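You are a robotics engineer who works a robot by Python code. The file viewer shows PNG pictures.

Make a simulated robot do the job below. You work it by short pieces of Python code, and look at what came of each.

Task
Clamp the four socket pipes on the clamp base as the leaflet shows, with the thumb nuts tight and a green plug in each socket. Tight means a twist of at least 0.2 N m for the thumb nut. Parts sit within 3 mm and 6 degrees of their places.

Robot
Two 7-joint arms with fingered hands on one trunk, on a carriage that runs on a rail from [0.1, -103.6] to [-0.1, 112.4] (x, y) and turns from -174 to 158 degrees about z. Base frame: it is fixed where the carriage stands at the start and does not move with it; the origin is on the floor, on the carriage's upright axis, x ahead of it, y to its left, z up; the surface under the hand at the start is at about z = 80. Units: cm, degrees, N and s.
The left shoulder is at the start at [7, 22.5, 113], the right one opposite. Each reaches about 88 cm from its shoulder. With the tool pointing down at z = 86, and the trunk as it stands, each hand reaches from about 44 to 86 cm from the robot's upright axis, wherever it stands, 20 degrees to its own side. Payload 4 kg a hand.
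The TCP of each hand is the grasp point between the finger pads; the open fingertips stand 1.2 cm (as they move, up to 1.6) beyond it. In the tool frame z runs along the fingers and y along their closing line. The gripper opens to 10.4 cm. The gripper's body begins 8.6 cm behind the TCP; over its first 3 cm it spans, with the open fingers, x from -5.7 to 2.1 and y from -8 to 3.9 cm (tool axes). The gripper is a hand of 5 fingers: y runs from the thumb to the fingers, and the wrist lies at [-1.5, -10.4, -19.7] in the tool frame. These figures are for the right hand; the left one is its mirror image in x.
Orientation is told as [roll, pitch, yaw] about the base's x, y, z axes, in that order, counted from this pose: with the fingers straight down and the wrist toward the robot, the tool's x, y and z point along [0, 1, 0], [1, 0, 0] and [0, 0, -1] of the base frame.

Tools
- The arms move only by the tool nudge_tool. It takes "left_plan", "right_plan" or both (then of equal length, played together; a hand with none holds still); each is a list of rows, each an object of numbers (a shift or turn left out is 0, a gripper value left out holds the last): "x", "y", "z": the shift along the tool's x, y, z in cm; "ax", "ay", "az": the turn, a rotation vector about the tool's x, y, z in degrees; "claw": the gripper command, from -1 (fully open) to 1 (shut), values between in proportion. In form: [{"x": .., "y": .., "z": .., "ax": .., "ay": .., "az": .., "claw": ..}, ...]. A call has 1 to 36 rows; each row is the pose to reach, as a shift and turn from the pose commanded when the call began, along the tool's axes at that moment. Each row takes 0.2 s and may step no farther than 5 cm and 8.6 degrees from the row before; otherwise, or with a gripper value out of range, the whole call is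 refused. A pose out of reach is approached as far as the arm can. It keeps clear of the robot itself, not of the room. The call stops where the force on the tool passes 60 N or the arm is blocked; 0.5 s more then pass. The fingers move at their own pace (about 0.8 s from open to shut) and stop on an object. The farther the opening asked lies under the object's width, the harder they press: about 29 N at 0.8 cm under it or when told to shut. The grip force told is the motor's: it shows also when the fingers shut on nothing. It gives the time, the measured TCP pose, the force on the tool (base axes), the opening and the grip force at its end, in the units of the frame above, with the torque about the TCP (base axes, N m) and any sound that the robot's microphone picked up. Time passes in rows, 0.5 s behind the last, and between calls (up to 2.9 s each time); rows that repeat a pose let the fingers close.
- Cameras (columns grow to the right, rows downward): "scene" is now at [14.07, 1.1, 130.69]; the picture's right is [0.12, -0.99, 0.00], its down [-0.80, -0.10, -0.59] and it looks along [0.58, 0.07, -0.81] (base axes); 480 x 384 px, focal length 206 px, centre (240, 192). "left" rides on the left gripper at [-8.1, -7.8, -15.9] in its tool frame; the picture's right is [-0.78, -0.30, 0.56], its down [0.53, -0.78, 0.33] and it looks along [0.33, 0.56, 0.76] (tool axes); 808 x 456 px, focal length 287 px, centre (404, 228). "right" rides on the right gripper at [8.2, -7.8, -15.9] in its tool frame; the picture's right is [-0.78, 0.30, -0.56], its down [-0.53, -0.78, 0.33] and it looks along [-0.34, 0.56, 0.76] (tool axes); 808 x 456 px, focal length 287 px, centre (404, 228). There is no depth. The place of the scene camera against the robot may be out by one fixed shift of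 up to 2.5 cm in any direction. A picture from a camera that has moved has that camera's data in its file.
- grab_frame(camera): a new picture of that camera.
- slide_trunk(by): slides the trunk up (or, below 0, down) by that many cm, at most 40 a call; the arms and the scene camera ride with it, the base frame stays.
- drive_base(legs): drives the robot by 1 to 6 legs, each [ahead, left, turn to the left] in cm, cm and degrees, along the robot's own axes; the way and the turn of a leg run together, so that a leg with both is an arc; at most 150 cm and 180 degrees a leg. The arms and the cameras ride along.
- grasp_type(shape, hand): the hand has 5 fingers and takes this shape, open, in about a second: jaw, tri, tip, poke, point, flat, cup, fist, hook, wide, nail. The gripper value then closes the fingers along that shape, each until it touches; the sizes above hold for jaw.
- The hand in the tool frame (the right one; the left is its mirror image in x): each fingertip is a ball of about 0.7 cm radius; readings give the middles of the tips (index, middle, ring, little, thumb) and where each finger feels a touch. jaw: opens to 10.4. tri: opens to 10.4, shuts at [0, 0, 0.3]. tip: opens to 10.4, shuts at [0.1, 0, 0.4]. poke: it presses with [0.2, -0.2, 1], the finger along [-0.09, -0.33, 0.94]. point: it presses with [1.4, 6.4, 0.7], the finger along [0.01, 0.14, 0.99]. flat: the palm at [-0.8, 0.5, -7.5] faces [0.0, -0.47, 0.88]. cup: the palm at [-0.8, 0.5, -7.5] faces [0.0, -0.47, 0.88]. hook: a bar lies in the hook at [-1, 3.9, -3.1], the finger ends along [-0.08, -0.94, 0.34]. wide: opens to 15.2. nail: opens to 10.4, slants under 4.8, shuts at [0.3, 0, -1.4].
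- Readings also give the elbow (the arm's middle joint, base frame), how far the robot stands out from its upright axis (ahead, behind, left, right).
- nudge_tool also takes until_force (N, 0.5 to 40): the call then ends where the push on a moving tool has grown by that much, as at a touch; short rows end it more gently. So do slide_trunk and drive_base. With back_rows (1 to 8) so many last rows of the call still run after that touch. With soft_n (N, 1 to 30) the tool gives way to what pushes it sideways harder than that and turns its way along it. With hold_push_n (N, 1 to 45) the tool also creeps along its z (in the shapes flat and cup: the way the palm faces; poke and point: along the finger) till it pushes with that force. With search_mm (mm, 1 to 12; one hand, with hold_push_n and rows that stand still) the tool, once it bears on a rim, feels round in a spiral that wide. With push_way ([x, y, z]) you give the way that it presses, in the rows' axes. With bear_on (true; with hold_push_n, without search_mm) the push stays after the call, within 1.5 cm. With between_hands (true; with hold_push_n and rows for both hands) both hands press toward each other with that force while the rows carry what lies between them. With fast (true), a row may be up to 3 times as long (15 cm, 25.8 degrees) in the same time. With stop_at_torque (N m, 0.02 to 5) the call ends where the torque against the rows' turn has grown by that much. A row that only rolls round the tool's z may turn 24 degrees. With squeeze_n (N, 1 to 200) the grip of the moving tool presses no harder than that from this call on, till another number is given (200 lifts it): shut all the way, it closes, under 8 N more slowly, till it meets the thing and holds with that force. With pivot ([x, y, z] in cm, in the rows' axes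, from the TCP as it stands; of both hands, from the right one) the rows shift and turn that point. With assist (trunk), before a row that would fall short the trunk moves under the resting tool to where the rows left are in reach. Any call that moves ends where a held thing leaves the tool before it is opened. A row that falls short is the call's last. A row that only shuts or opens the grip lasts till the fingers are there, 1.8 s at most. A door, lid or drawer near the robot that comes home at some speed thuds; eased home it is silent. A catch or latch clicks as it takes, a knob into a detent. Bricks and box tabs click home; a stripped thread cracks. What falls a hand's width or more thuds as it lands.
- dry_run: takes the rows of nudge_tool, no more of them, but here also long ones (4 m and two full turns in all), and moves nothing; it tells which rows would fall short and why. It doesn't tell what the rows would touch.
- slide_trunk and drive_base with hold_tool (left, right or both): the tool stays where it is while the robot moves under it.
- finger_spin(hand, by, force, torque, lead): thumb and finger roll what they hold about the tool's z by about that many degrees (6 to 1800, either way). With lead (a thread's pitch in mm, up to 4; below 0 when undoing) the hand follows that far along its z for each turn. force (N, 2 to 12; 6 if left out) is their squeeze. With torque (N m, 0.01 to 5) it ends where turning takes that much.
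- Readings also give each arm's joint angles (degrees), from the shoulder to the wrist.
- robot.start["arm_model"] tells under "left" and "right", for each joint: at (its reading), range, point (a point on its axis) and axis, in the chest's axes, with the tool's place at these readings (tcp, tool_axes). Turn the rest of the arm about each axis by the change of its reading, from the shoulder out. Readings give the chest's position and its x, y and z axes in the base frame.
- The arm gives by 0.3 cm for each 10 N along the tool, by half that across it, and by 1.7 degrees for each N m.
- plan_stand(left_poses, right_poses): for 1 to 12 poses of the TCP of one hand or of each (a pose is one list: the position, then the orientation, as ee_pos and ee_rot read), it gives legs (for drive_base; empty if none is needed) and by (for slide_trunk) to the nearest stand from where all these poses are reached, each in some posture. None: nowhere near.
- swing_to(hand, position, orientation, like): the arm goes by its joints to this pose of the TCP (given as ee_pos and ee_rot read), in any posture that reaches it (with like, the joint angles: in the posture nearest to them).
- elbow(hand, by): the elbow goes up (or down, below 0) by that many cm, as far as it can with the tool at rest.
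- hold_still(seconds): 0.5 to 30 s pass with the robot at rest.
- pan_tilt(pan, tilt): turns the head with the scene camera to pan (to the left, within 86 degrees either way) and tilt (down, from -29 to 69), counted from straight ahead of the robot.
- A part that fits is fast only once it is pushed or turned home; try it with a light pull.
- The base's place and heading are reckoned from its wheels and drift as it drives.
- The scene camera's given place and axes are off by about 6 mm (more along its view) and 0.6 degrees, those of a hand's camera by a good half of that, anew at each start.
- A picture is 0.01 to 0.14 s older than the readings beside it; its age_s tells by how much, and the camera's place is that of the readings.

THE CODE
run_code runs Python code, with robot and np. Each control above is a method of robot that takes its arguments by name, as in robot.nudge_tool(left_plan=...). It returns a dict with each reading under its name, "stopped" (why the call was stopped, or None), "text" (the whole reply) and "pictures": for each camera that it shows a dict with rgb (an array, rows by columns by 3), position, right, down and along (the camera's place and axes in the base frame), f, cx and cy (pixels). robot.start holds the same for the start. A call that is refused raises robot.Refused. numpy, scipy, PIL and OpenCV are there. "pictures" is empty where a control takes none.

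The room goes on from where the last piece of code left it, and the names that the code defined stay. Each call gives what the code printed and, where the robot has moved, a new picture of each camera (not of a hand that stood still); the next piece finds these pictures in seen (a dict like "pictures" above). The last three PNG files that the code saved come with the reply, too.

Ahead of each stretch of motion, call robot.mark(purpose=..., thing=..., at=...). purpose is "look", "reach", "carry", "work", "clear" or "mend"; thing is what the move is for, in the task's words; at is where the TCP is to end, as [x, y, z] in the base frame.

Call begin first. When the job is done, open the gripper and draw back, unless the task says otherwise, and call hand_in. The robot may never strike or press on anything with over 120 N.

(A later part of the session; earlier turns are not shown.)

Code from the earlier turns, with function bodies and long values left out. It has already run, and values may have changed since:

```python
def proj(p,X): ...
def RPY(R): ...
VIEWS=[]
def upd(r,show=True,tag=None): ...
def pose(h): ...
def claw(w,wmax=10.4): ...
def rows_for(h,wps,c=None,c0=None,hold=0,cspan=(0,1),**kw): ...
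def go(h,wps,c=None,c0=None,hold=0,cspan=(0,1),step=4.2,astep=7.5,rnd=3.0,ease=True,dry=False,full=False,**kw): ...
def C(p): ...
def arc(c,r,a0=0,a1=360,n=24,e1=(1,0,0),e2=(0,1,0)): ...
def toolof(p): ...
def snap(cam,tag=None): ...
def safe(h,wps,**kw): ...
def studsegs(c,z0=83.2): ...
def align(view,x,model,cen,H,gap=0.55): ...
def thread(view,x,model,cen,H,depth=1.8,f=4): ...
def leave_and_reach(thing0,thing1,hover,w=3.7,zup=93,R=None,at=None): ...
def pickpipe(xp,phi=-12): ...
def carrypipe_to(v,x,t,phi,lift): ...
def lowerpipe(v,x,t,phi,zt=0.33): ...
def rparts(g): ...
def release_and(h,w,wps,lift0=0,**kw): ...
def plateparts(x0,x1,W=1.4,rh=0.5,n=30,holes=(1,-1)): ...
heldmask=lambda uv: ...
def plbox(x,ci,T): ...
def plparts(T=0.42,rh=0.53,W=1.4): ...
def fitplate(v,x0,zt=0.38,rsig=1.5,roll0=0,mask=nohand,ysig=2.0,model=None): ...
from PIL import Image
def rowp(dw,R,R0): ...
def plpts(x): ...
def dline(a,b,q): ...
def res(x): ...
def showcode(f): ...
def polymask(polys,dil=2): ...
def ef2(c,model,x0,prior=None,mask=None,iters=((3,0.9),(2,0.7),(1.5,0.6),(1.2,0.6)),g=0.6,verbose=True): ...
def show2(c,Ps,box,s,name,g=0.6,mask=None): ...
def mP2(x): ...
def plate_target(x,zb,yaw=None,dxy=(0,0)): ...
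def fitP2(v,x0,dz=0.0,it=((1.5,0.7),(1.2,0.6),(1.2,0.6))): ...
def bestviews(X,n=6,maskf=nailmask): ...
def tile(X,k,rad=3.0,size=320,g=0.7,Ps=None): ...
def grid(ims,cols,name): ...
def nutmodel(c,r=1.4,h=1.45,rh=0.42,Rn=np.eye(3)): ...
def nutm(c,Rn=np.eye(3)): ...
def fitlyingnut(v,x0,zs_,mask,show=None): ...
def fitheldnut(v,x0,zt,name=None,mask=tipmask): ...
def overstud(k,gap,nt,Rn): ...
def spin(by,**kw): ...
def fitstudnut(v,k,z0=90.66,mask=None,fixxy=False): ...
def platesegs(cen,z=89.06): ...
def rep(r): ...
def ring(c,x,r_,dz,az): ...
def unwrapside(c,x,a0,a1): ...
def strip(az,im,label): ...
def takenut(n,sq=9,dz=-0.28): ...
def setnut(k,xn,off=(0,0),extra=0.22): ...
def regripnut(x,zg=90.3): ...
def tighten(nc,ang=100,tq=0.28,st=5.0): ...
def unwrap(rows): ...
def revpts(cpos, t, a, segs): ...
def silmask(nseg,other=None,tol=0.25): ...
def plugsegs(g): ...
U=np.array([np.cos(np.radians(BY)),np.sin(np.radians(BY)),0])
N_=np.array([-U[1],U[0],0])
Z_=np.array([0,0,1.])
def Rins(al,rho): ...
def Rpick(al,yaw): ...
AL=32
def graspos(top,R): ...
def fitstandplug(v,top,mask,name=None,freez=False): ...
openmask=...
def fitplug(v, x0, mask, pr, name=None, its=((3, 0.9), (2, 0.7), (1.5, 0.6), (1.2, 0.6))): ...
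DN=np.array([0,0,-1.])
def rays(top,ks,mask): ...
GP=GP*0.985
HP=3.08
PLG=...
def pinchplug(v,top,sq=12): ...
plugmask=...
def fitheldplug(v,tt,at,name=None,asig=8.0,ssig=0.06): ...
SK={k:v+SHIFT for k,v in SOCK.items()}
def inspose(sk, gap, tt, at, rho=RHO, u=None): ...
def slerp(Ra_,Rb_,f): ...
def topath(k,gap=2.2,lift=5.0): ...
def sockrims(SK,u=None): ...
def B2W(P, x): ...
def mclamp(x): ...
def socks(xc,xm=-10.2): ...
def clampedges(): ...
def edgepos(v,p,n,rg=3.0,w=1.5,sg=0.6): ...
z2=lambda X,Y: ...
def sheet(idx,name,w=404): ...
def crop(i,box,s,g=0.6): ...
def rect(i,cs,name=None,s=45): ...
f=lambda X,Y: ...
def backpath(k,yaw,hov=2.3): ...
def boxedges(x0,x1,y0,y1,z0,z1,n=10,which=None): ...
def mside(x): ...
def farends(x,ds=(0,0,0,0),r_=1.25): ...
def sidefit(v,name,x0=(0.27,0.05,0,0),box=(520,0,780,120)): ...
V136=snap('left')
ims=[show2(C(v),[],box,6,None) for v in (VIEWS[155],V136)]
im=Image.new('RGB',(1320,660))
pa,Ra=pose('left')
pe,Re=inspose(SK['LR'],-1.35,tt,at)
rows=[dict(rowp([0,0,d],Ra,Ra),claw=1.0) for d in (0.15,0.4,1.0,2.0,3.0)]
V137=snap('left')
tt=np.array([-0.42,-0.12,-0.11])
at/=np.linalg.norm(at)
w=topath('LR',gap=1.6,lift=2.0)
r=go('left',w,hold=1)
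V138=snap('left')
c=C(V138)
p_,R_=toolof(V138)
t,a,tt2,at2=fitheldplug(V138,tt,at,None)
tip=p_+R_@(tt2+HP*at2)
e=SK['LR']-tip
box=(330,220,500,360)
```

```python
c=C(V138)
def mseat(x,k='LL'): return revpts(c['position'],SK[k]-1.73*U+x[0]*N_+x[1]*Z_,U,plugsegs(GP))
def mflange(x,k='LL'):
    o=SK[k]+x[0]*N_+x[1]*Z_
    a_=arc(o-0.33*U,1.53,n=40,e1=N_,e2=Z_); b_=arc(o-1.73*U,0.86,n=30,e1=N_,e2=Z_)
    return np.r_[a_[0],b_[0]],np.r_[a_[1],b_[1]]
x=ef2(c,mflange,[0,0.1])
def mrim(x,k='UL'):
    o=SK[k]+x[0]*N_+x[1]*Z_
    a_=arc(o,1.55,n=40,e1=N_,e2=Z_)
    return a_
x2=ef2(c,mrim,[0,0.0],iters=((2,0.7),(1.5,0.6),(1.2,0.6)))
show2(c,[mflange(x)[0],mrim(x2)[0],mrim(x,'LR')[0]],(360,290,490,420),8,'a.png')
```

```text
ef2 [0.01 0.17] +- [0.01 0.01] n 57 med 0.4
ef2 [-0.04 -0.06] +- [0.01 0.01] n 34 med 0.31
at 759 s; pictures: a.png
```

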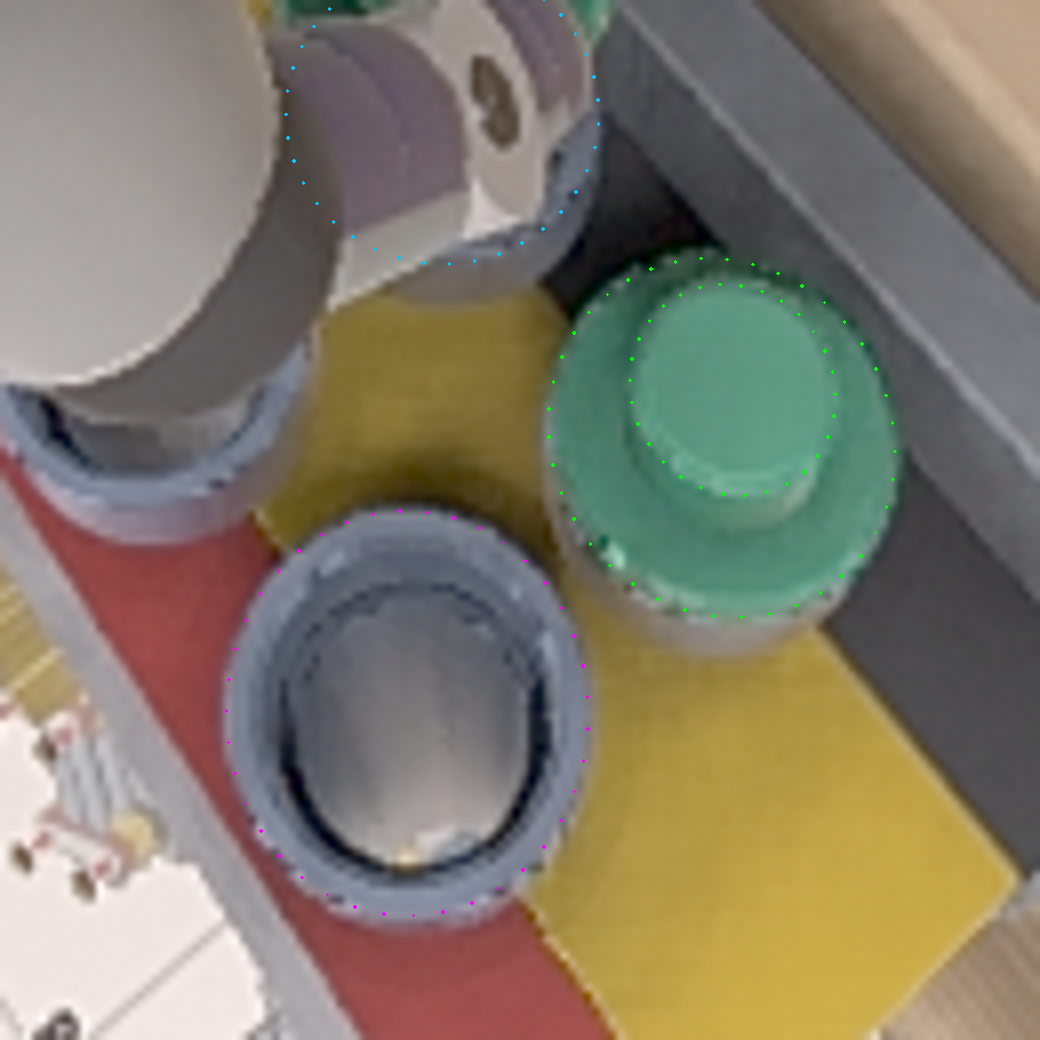

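```python
def slidein(v,sk,ttm,atm,endgap=-1.25,f=3):
    p_,R_=toolof(v); pa,Ra=pose('left')
    tip=p_+R_@(ttm+HP*atm); e=sk-tip; g0=e@U; lat=e-g0*U
    print('gap',g0,'lat',e@N_,e[2])
    ds=[0.4*(g0-0.4),0.75*(g0-0.4)]+list(np.linspace(g0-0.4,g0-endgap,7))
    rows=[rowp(lat*min(1,(i+1)/2)+U*d,Ra,Ra) for i,d in enumerate(ds)]
    r=robot.nudge_tool(left_plan=rows,until_force=f); upd(r,False); rep(r)
    v2=snap('left'); p1,R1=pose('left'); e=sk-(p1+R1@(ttm+HP*atm)); print('now gap',e@U,'lat',e@N_,e[2])
    return v2
ttm=(tt+tt2)/2; atm=(at+at2)/2; atm/=np.linalg.norm(atm)
V139=slidein(V138,SK['LR']+0.0*N_+0.16*Z_,ttm,atm)
show2(C(V139),[],(330,220,500,380),6,'a.png')
```

```text
gap 1.5710792636836077 lat 0.14630037098434848 0.24097751670844048
stopped in row 9 (left hand): the force on the tool changed by as much as was asked; the commanded pose now lies on the row's line, as far along as the tool got pos [33.58, -27.77, 83.43] rot [56.6, 19.7, -82.9] F [-0.9, 0.2, -0.8] None T [0.0, -0.01, -0.02] tips [-0.04, 1.12, 0.4] [-0.08, -1.58, 0.29] touch [[0.06, 0.8, 0.6], None, None, None, [-0.03, -1.15, 0.41]] w 1.37 g 8.2 []
now gap -0.8045316169913737 lat -0.05033595497129409 0.03244495003264092
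at 761 s; pictures: scene, left, a.png
```

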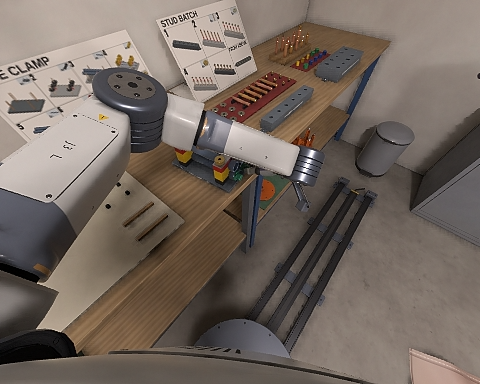

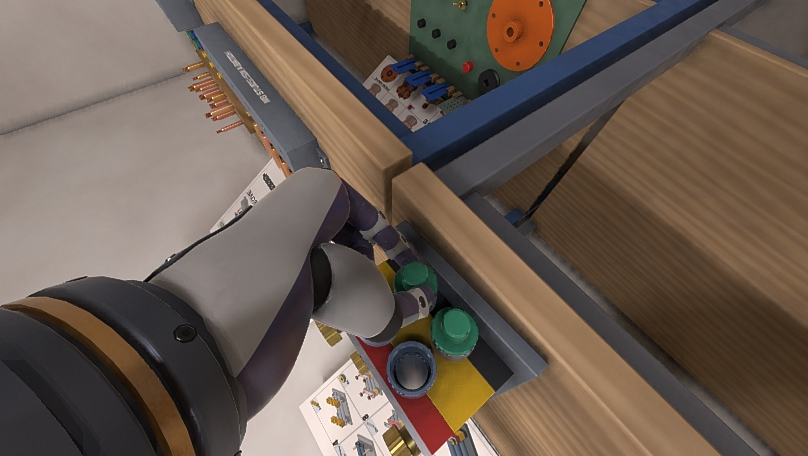

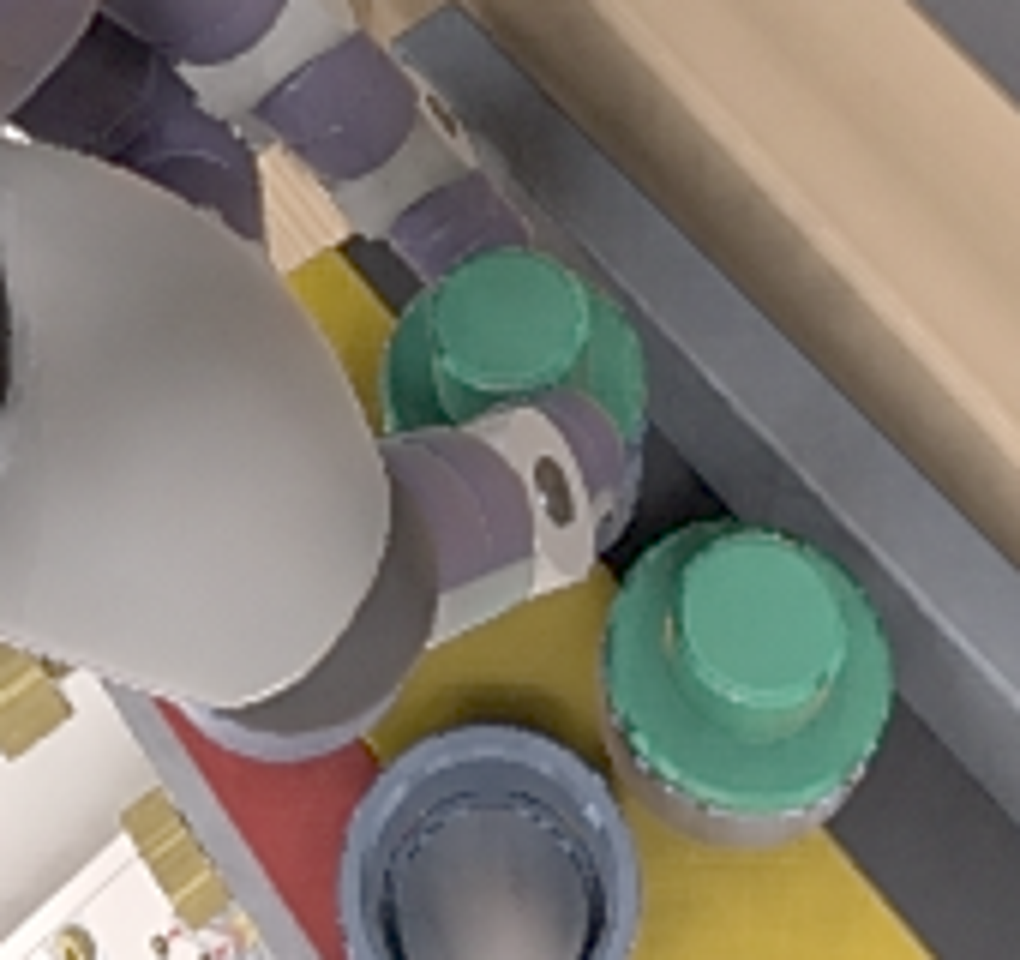

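```python
c=C(V139); p_,R_=toolof(V139)
x=ef2(c,mflange,[0,0.1])
t,a,tt3,at3=fitheldplug(V139,ttm,atm,None)
sk=SK['LR']+x[0]*N_+x[1]*Z_
for nm,q in (('top',t),('flange',t+1.6*a),('tip',t+HP*a)):
    e=sk-q; print(nm,np.round([e@U,e@N_,e[2]],2))
print(np.degrees([a@N_,a[2]]))
show2(c,[mflange(x)[0],mrim(x,'LR')[0],revpts(c['position'],t,a,plugsegs(GP))[0]],(375,245,490,370),8,'a.png')
show2(c,[],(385,255,450,325),14,'b.png')
```

```text
ef2 [0.08 0.12] +- [0.01 0.01] n 60 med 0.39
ef2 [ 33.38 -27.54  83.19  -1.24  -1.01] +- [0.04 0.02 0.02 0.59 0.79] n 56 med 0.2
  top in tool [-0.45 -0.02 -0.03] axis [ 0.539 -0.038  0.842] alpha 32.6 beta -2.2
top [2.29 0.04 0.06]
flange [0.69 0.01 0.05]
tip [-0.79 -0.01  0.05]
[0.82679192 0.0952873 ]
at 761 s; pictures: a.png, b.png
```

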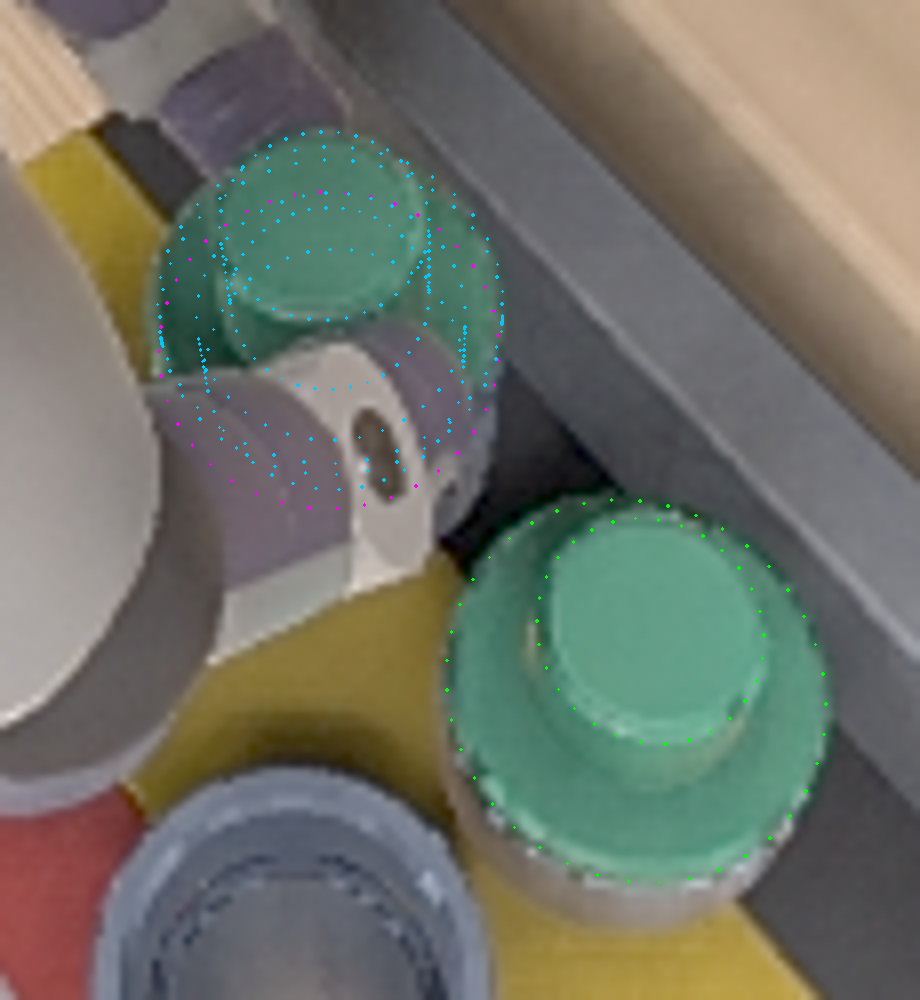

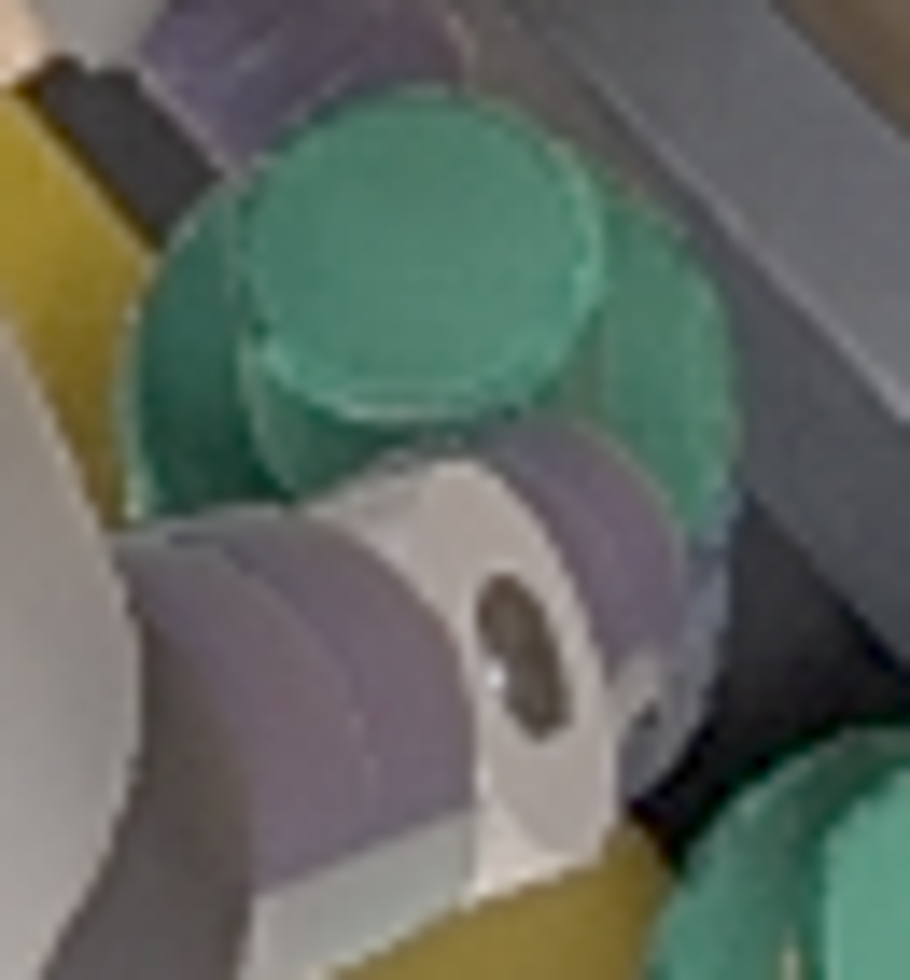

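```python
def pushhome(rng=1.8,f=10,step=0.18):
    pa,Ra=pose('left')
    robot.mark(purpose='work',thing='green plug',at=list(pa+(rng-0.9)*U))
    rows=[rowp(U*d,Ra,Ra) for d in np.arange(step,rng+0.01,step)]
    r=robot.nudge_tool(left_plan=rows,until_force=f); upd(r,False); rep(r)
    v=snap('left'); p1,R1=pose('left'); print('adv',(p1-pa)@U,(p1-pa)@N_,(p1-pa)[2])
    return v
V140=pushhome()
c=C(V140); x=ef2(c,mflange,[0,0.1]); t,a,tt3,at3=fitheldplug(V140,tt3,at3,None)
sk=SK['LR']+x[0]*N_+x[1]*Z_
for nm,q in (('top',t),('flange',t+1.6*a),('tip',t+HP*a)):
    e=sk-q; print(nm,np.round([e@U,e@N_,e[2]],2))
show2(c,[mflange(x)[0],mflange(x,'LR')[0]],(375,245,490,370),8,'a.png')
show2(c,[],(385,255,450,325),14,'b.png')
```

```text
stopped in row 10 (left hand): the force on the tool changed by as much as was asked; the commanded pose now lies on the row's line, as far along as the tool got pos [34.51, -27.63, 83.41] rot [56.2, 19.7, -83.3] F [-1.1, -0.6, -1.0] None T [0.0, 0.01, -0.08] tips [-0.04, 1.12, 0.4] [0.04, -1.54, 0.27] touch [[0.27, 1.0, 0.84], None, None, None, [-0.08, -1.18, 0.41]] w 1.07 g 11.9 ['heard: snap']
adv 0.9699299949555754 -0.01590995126607763 -0.18525294537471382
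ef2 [0.09 0.02] +- [0.01 0.01] n 56 med 0.42
ef2 [ 34.37 -27.35  83.01   0.16  -0.79] +- [0.05 0.02 0.02 0.57 0.98] n 60 med 0.19
  top in tool [-0.44 -0.07  0.  ] axis [ 0.548 -0.047  0.835] alpha 33.3 beta -2.7
top [1.29 0.02 0.13]
flange [-0.31 -0.01  0.11]
tip [-1.79 -0.03  0.1 ]
at 764 s; pictures: scene, left, a.png, b.png
```

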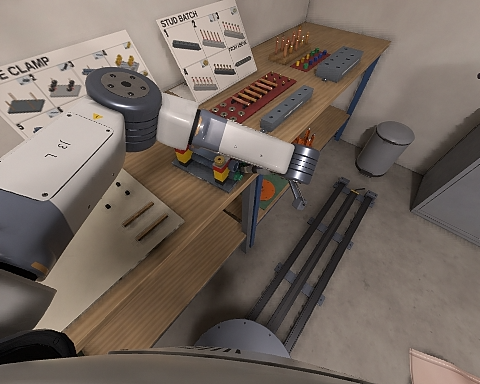

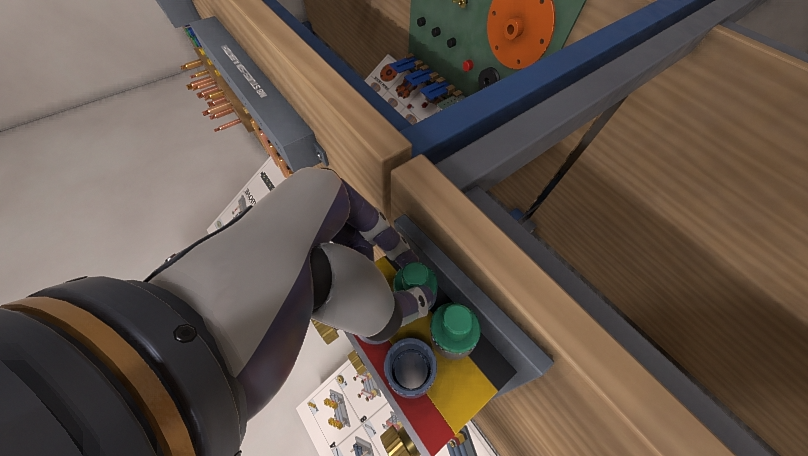

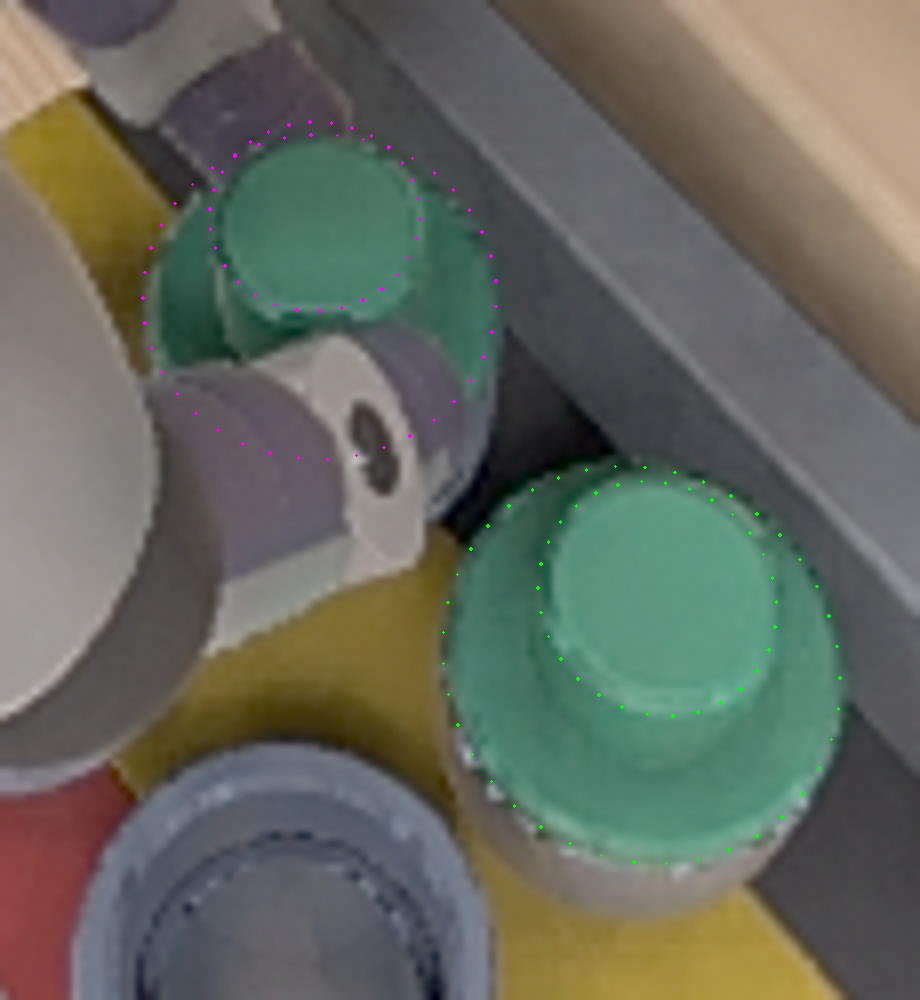

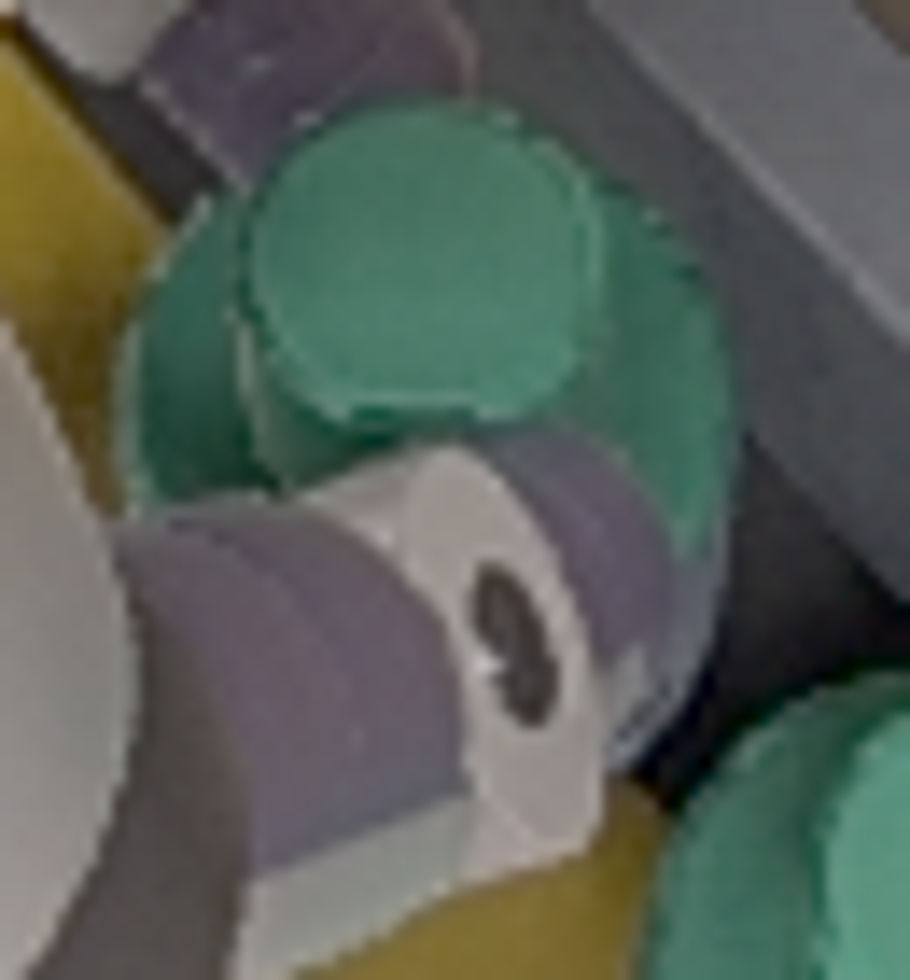

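```python
def pullback(d=0.38):
    pa,Ra=pose('left')
    robot.mark(purpose='work',thing='green plug',at=list(pa-0.25*U))
    rows=[rowp(-U*d*s,Ra,Ra) for s in (0.35,0.7,1,1,1)]
    r=robot.nudge_tool(left_plan=rows); upd(r,False); rep(r)
    v=snap('left'); p1,R1=pose('left'); print('adv',(p1-pa)@U,(p1-pa)@N_,(p1-pa)[2])
    return v
V141=pullback()
def relax(v,ref,k,name=None,dz=0.0):
    # lengthwise place of plug k against the seated plug ref (same picture)
    global c
    c=C(v); x=ef2(c,lambda x:mflange(x,ref),[0,0.1],verbose=False)
    def m(y):
        P_,T_=mflange(x+[0,dz],k); return P_+y[0]*U+y[1]*(Z_*0.6-N_*0.8)*0,T_
    def m2(y):
        P_,T_=mflange(x+[0,dz],k); return P_+y[0]*U+y[1]*Z_,T_
    mk=lambda uv: plugmask(uv)&(np.r_[np.abs(uv[:40,0]-uv[:40,0].mean())>13,np.ones(30,bool)])
    y=ef2(c,m2,[0.1,0],mask=mk)
    if name: show2(c,[mflange(x,ref)[0],m2(y)[0][mk(proj(c,m2(y)[0]))]],(375,245,490,370),8,name)
    return x,y
print(relax(V140,'LL','LR')); print(relax(V141,'LL','LR','a.png'))
box=(385,255,450,325)
ims=[show2(C(v),[],box,10,None) for v in (V140,V141)]
im=Image.new('RGB',(1300,700)); im.paste(ims[0],(0,0)); im.paste(ims[1],(650,0)); im.save('b.png')
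```

```text
None pos [34.24, -27.56, 83.3] rot [56.6, 20.1, -82.8] F [-0.3, -1.0, -1.2] [0.61, -1.44, -1.44] T [0.01, 0.03, -0.08] tips [-0.15, 1.08, 0.48] [0.04, -1.54, 0.27] touch [[0.15, 0.98, 0.84], None, None, None, [0.04, -1.19, 0.36]] w 1.11 g 8.0 []
adv -0.372533103876461 0.07857939395431215 0.1829918952366114
ef2 [ 0.4  -0.09] +- [0.03 0.01] n 36 med 0.47
(array([0.09418404, 0.02000697]), array([ 0.39666081, -0.08561318]))
ef2 [ 0.06 -0.02] +- [0.03 0.01] n 37 med 0.46
(array([0.16471636, 0.16323934]), array([ 0.06002211, -0.02439692]))
at 765 s; pictures: scene, a.png, b.png
```

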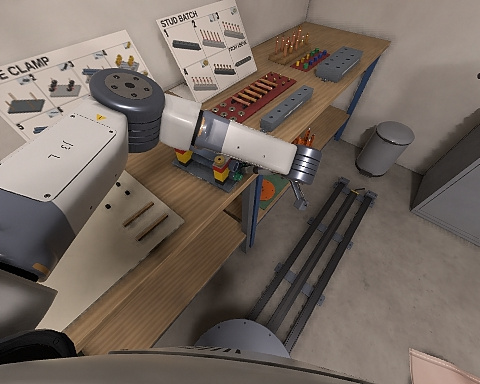

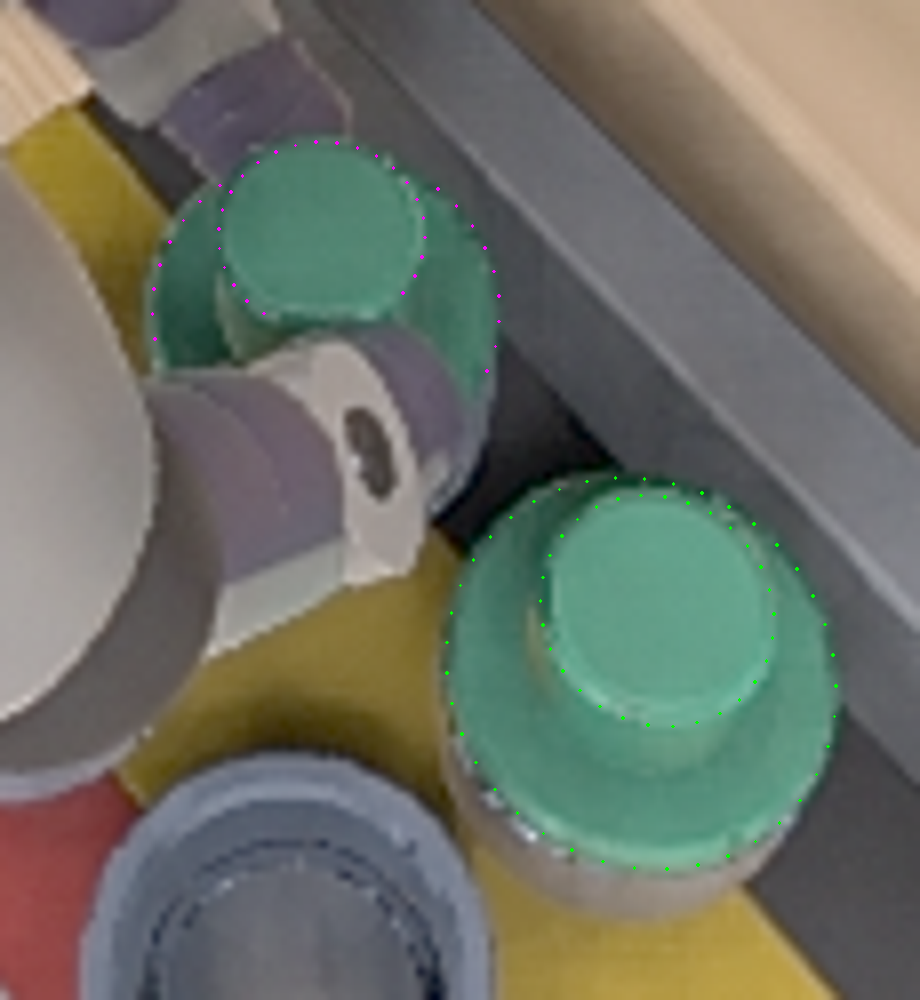

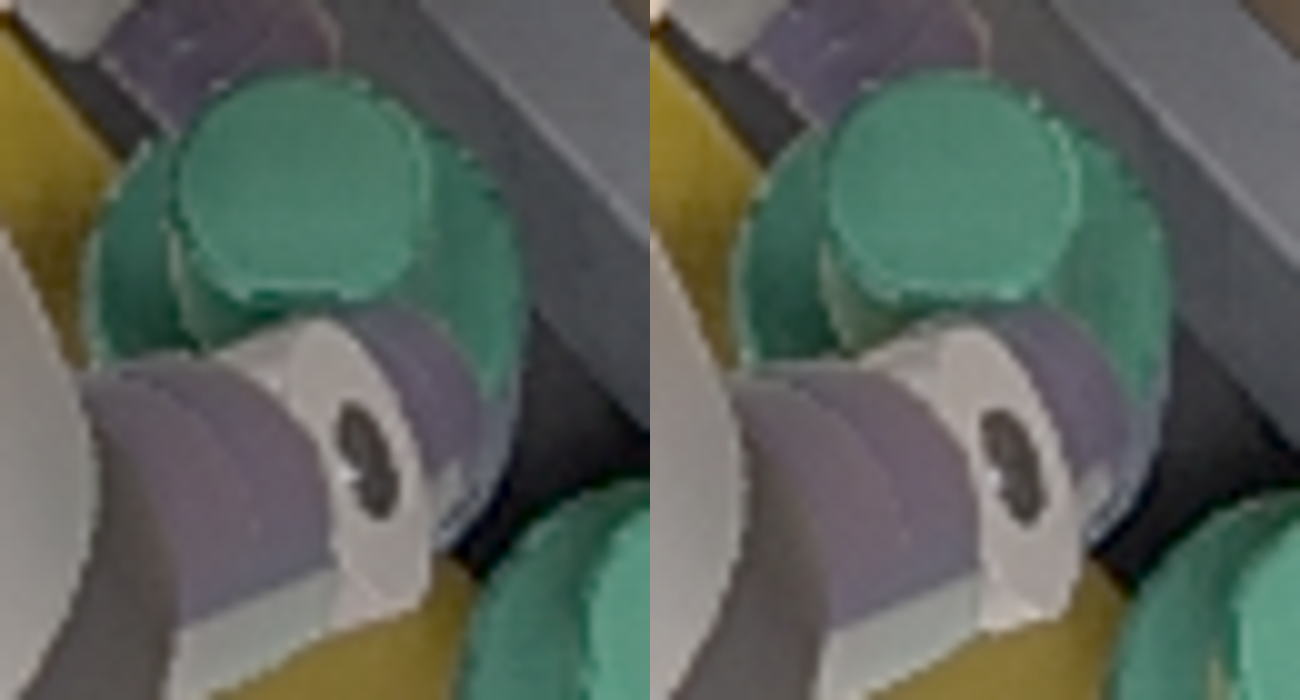

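```python
def releaserows(k,yaw,w0=2.5,hov=2.3):
    pa,Ra=pose('left'); R=Rpick(AL,yaw); g=graspos(PLG[k],R)
    wps=[(pa-2.6*U,Ra),(pa-4.6*U+[0,1.5,1.8],slerp(Ra,R,0.01)),(np.array([33.5,-12.0,93.0]),slerp(Ra,R,0.25)),(np.array([min(g[0]-8,58.0),g[1]*0.5-3,94.0]),slerp(Ra,R,0.75)),(g+[0,0,hov+3],R),(g+[0,0,hov],R)]
    rows=rows_for('left',wps,step=4.2,astep=7.5,rnd=2.0)
    n=len(rows); c1=claw(w0); c2=claw(4.0)
    for i,rw in enumerate(rows): rw['claw']=float(c1+(c2-c1)*np.clip((i/n-0.3)/0.3,0,1))
    return [dict(claw=c1),dict(claw=c1)]+rows,g,R
rows,g,Rc=releaserows('C',0)
pa,Ra=pose('left')
for rw in rows: print(np.round(pa+Ra@[rw.get('x',0),rw.get('y',0),rw.get('z',0)],1),end=' ')
print(len(rows)); print(robot.dry_run(left_plan=rows)['text'])
```

```text
[ 34.3 -27.5  83.5] [ 34.3 -27.5  83.5] [ 32.3 -27.7  83.6] [ 30.  -26.2  85.5] [ 30.7 -22.8  87.4] [ 31.6 -19.3  89.2] [ 32.5 -15.9  91. ] [ 33.5 -12.6  92.7] [ 36.  -11.   93.1] [38.7 -9.8 93.2] [41.5 -8.6 93.3] [44.3 -7.5 93.4] [47.1 -6.3 93.6] [49.8 -5.2 93.7] [52.6 -4.  93.8] [55.4 -2.8 93.9] [58.1 -1.7 93.8] [60.3 -0.7 92.8] [62.5  0.2 91.6] [64.7  1.2 90.4] [66.9  2.2 89.3] [67.7  2.5 87.3] [67.7  2.5 85.9] 23
every row is in reach
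left fingertips at the last pose, as now bent (base frame): [[68.8, 2.0, 85.4], [67.5, 6.1, 90.4], [67.3, 7.9, 90.0], [67.1, 9.2, 89.8], [66.1, 2.2, 85.5]]
at 765 s; pictures: scene
```

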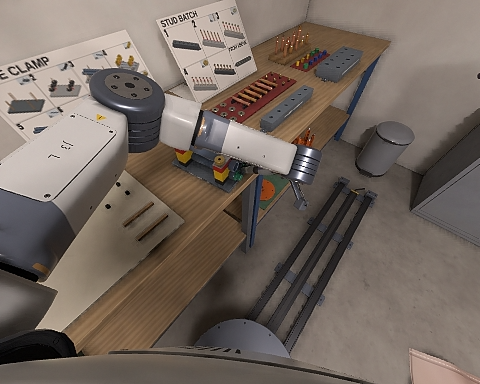

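```python
def releasego(k,yaw):
    rows,g,R=releaserows(k,yaw); pa,Ra=pose('left'); c1=rows[0]['claw']
    robot.mark(purpose='clear',thing='green plug',at=list(pa-2.0*U))
    r=robot.nudge_tool(left_plan=rows[:2]+[dict(rowp(-U*d,Ra,Ra),claw=c1) for d in (0.7,2.2)]); upd(r,False); rep(r)
    v=snap('left')
    pa,Ra=pose('left')
    w=[(pa-2.2*U+[0,1.5,1.8],slerp(Ra,R,0.01)),(np.array([33.5,-12.0,93.0]),slerp(Ra,R,0.25)),(np.array([min(g[0]-8,58.0),g[1]*0.5-3,94.0]),slerp(Ra,R,0.75)),(g+[0,0,5.3],R),(g+[0,0,2.3],R)]
    return v,w,g,R
V142,w,g,Rc=releasego('C',0)
print(relax(V142,'LL','LR'))
safe('left',w)
robot.mark(purpose='reach',thing='green plug',at=list(g))
r=go('left',w,c=claw(4.0),c0=claw(2.5),cspan=(0.2,0.6))
V143=snap('left'); S143=snap('scene')
tC=fitstandplug(V143,PLG['C'],openmask,'a.png'); print(tC-PLG['C'])
show2(C(S143),[],(160,120,270,200),10,'b.png')
show2(C(V142),[],(350,240,500,410),6,'c.png')
```

```text
None pos [31.96, -27.84, 83.38] rot [56.7, 19.9, -82.6] F [-0.2, -0.3, 0.2] None T [0.03, 0.01, 0.0] tips [0.05, 1.95, 0.39] [-0.01, -2.08, 0.28] touch None w 2.66 g 0.1 []
ef2 [-0.12  0.  ] +- [0.03 0.02] n 22 med 0.36
(array([-0.01745232,  0.0996181 ]), array([-0.1226774 ,  0.00430096]))
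t 771.4 stopped None | pos [67.88, 2.58, 85.63] rot [-31.9, 0.0, -0.4] F [-0.9, 0.3, 0.7] T [-0.01, 0.02, -0.03] w 3.99 g 0.0 q [103.2, 96.8, -122.0, 117.5, 34.2, -46.4, 114.8]
   > left joints allow a turn about the tool's z of: [360.0, -110.0]
ef2 [67.66  2.41 83.9 ] +- [0.02 0.01 0.01] n 24 med 0.17
[-0.00541829  0.1383258   0.00082665]
at 771 s; pictures: scene, left, a.png, b.png, c.png
```

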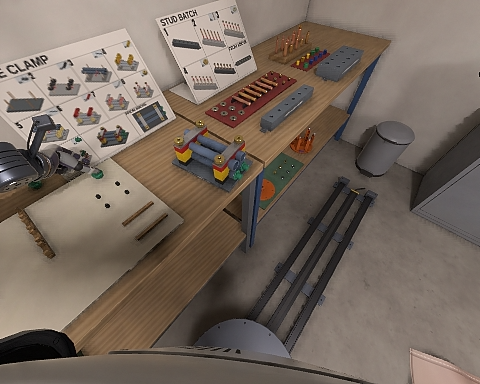

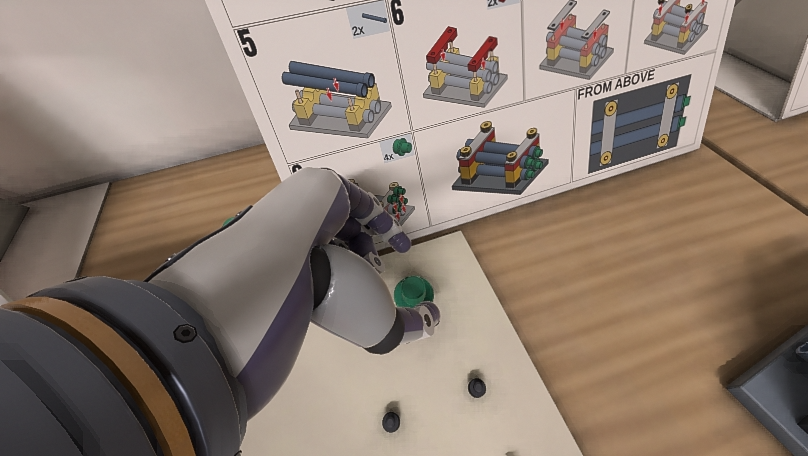

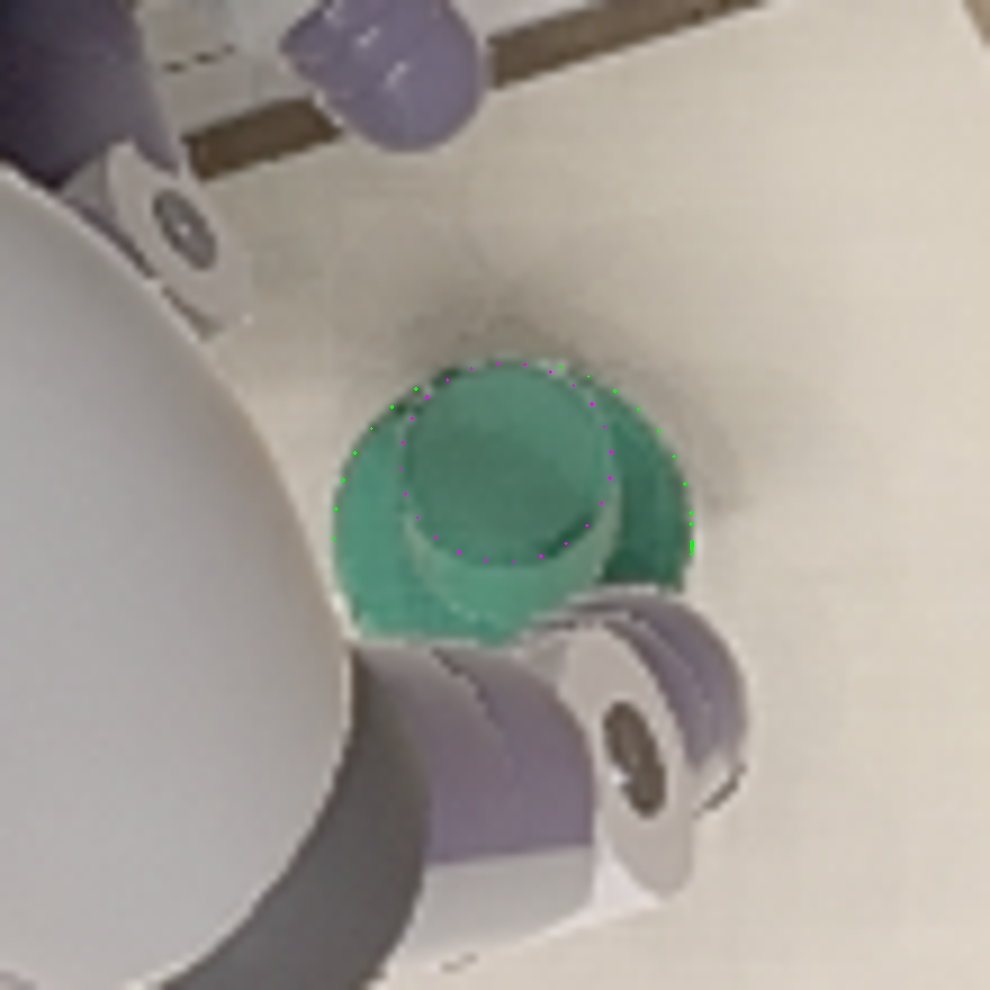

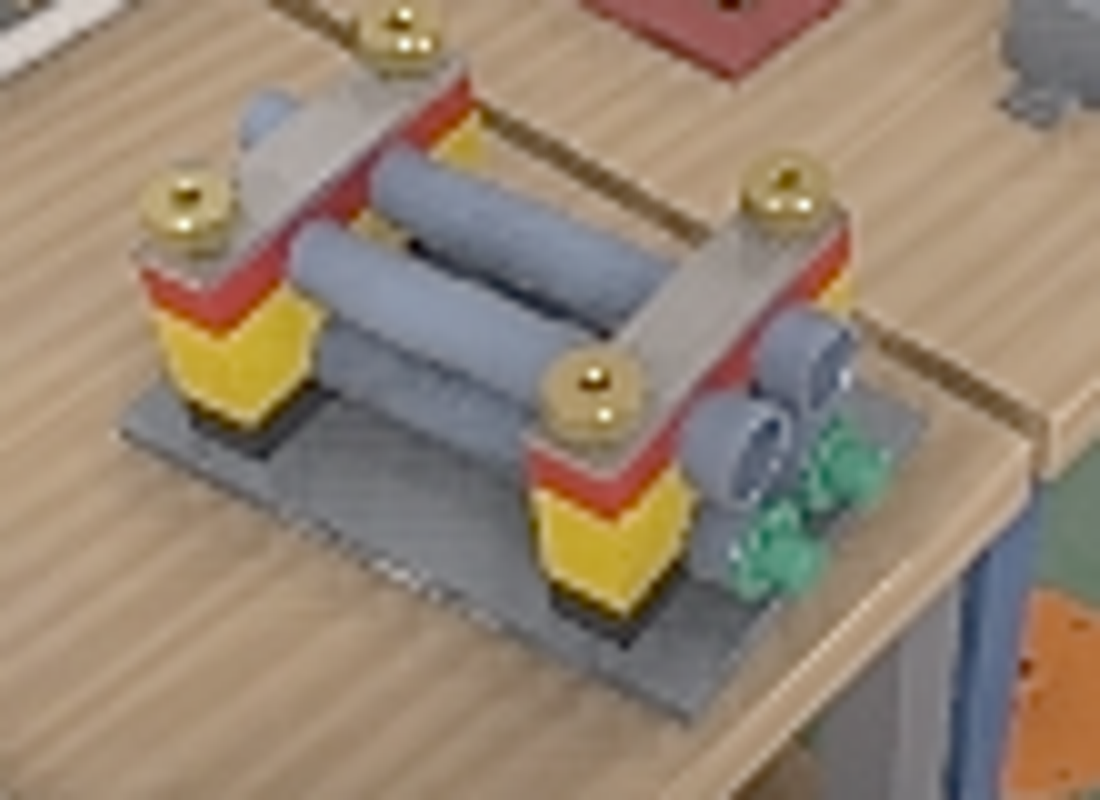

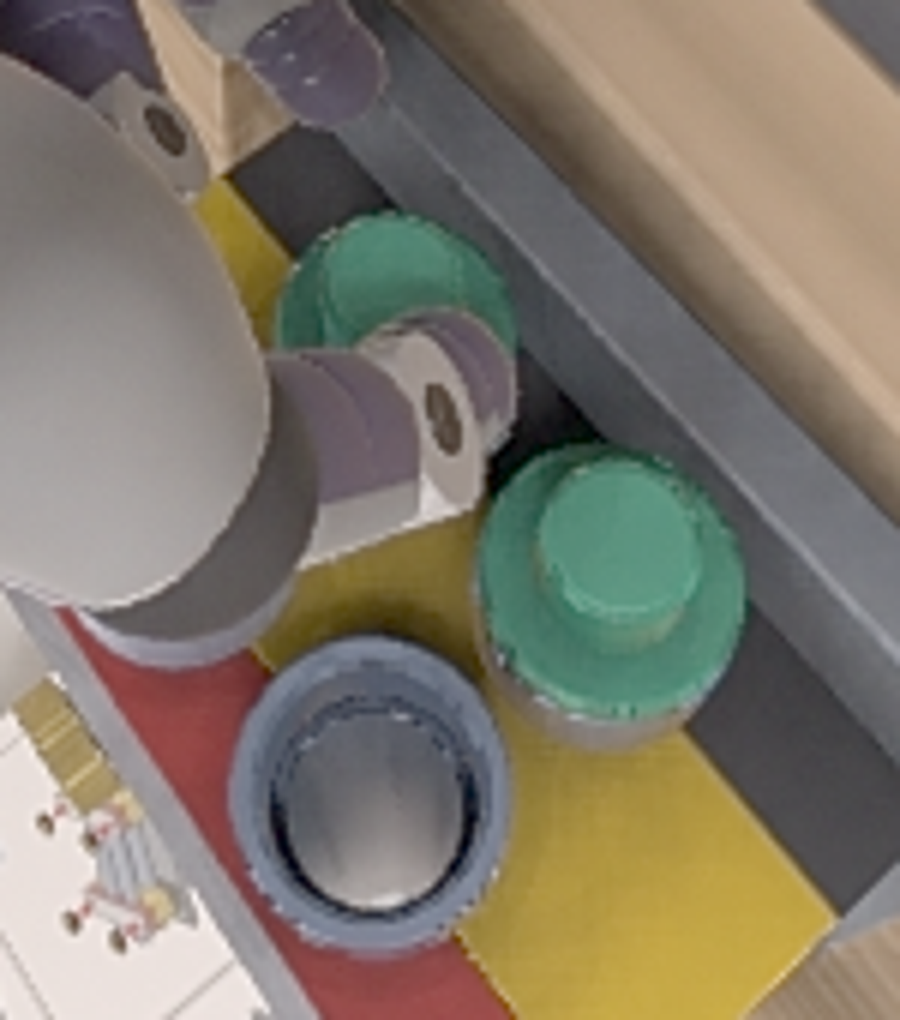

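```python
SD=0.5
g=graspos(tC,Rc)
r=go('left',[(g,Rc)],c=claw(3.3),c0=claw(4.0),step=1.0,hold=1)
V144=snap('left')
V145,tC2=pinchplug(V144,tC)
p_,R_=toolof(V145)
t,a=fitplug(V145,(tC2,DN),plugmask,lambda t,a:[(t[2]-83.9)/0.02,a[0]/0.05,a[1]/0.05],'a.png')
print(np.round(p_,2),np.round(t,2),np.round(a,3),'tool',np.round(R_.T@(t-p_),2),np.round(R_.T@a,3))
```

```text
t 772.9 stopped None | pos [67.89, 2.68, 83.66] rot [-32.0, 0.1, 0.0] F [-0.4, -0.4, -0.6] T [-0.01, -0.02, 0.01] w 3.45 g 0.0 q [101.2, 95.1, -125.0, 116.1, 28.6, -44.1, 121.2]
   > left joints allow a turn about the tool's z of: [360.0, -120.0]
ef2 [67.75  2.24 83.9   0.02  0.01] +- [0.01 0.01 0.01 0.09 0.09] n 79 med 0.28
corr [-0.04 -0.01  0.03]
None pos [67.74, 2.4, 83.69] rot [-32.0, 0.1, 0.0] F [-0.6, 0.6, 0.8] [-0.18, 0.2, 0.39] T [-0.01, -0.01, 0.0] tips [-0.07, 1.02, 0.4] [0.04, -1.53, 0.12] touch [[-0.11, 0.64, 0.42], None, None, None, [-0.03, -1.13, 0.29]] w 1.32 g 12.5 []
ef2 [67.63  2.35 83.9  -1.21  2.4 ] +- [0.02 0.01 0.02 0.79 0.59] n 44 med 0.18
[67.75  2.43 83.56] [67.63  2.35 83.9 ] [-0.04  -0.025 -0.999] tool [-0.24 -0.11 -0.24] [ 0.508 -0.039  0.861]
at 775 s; pictures: scene, left, a.png
```

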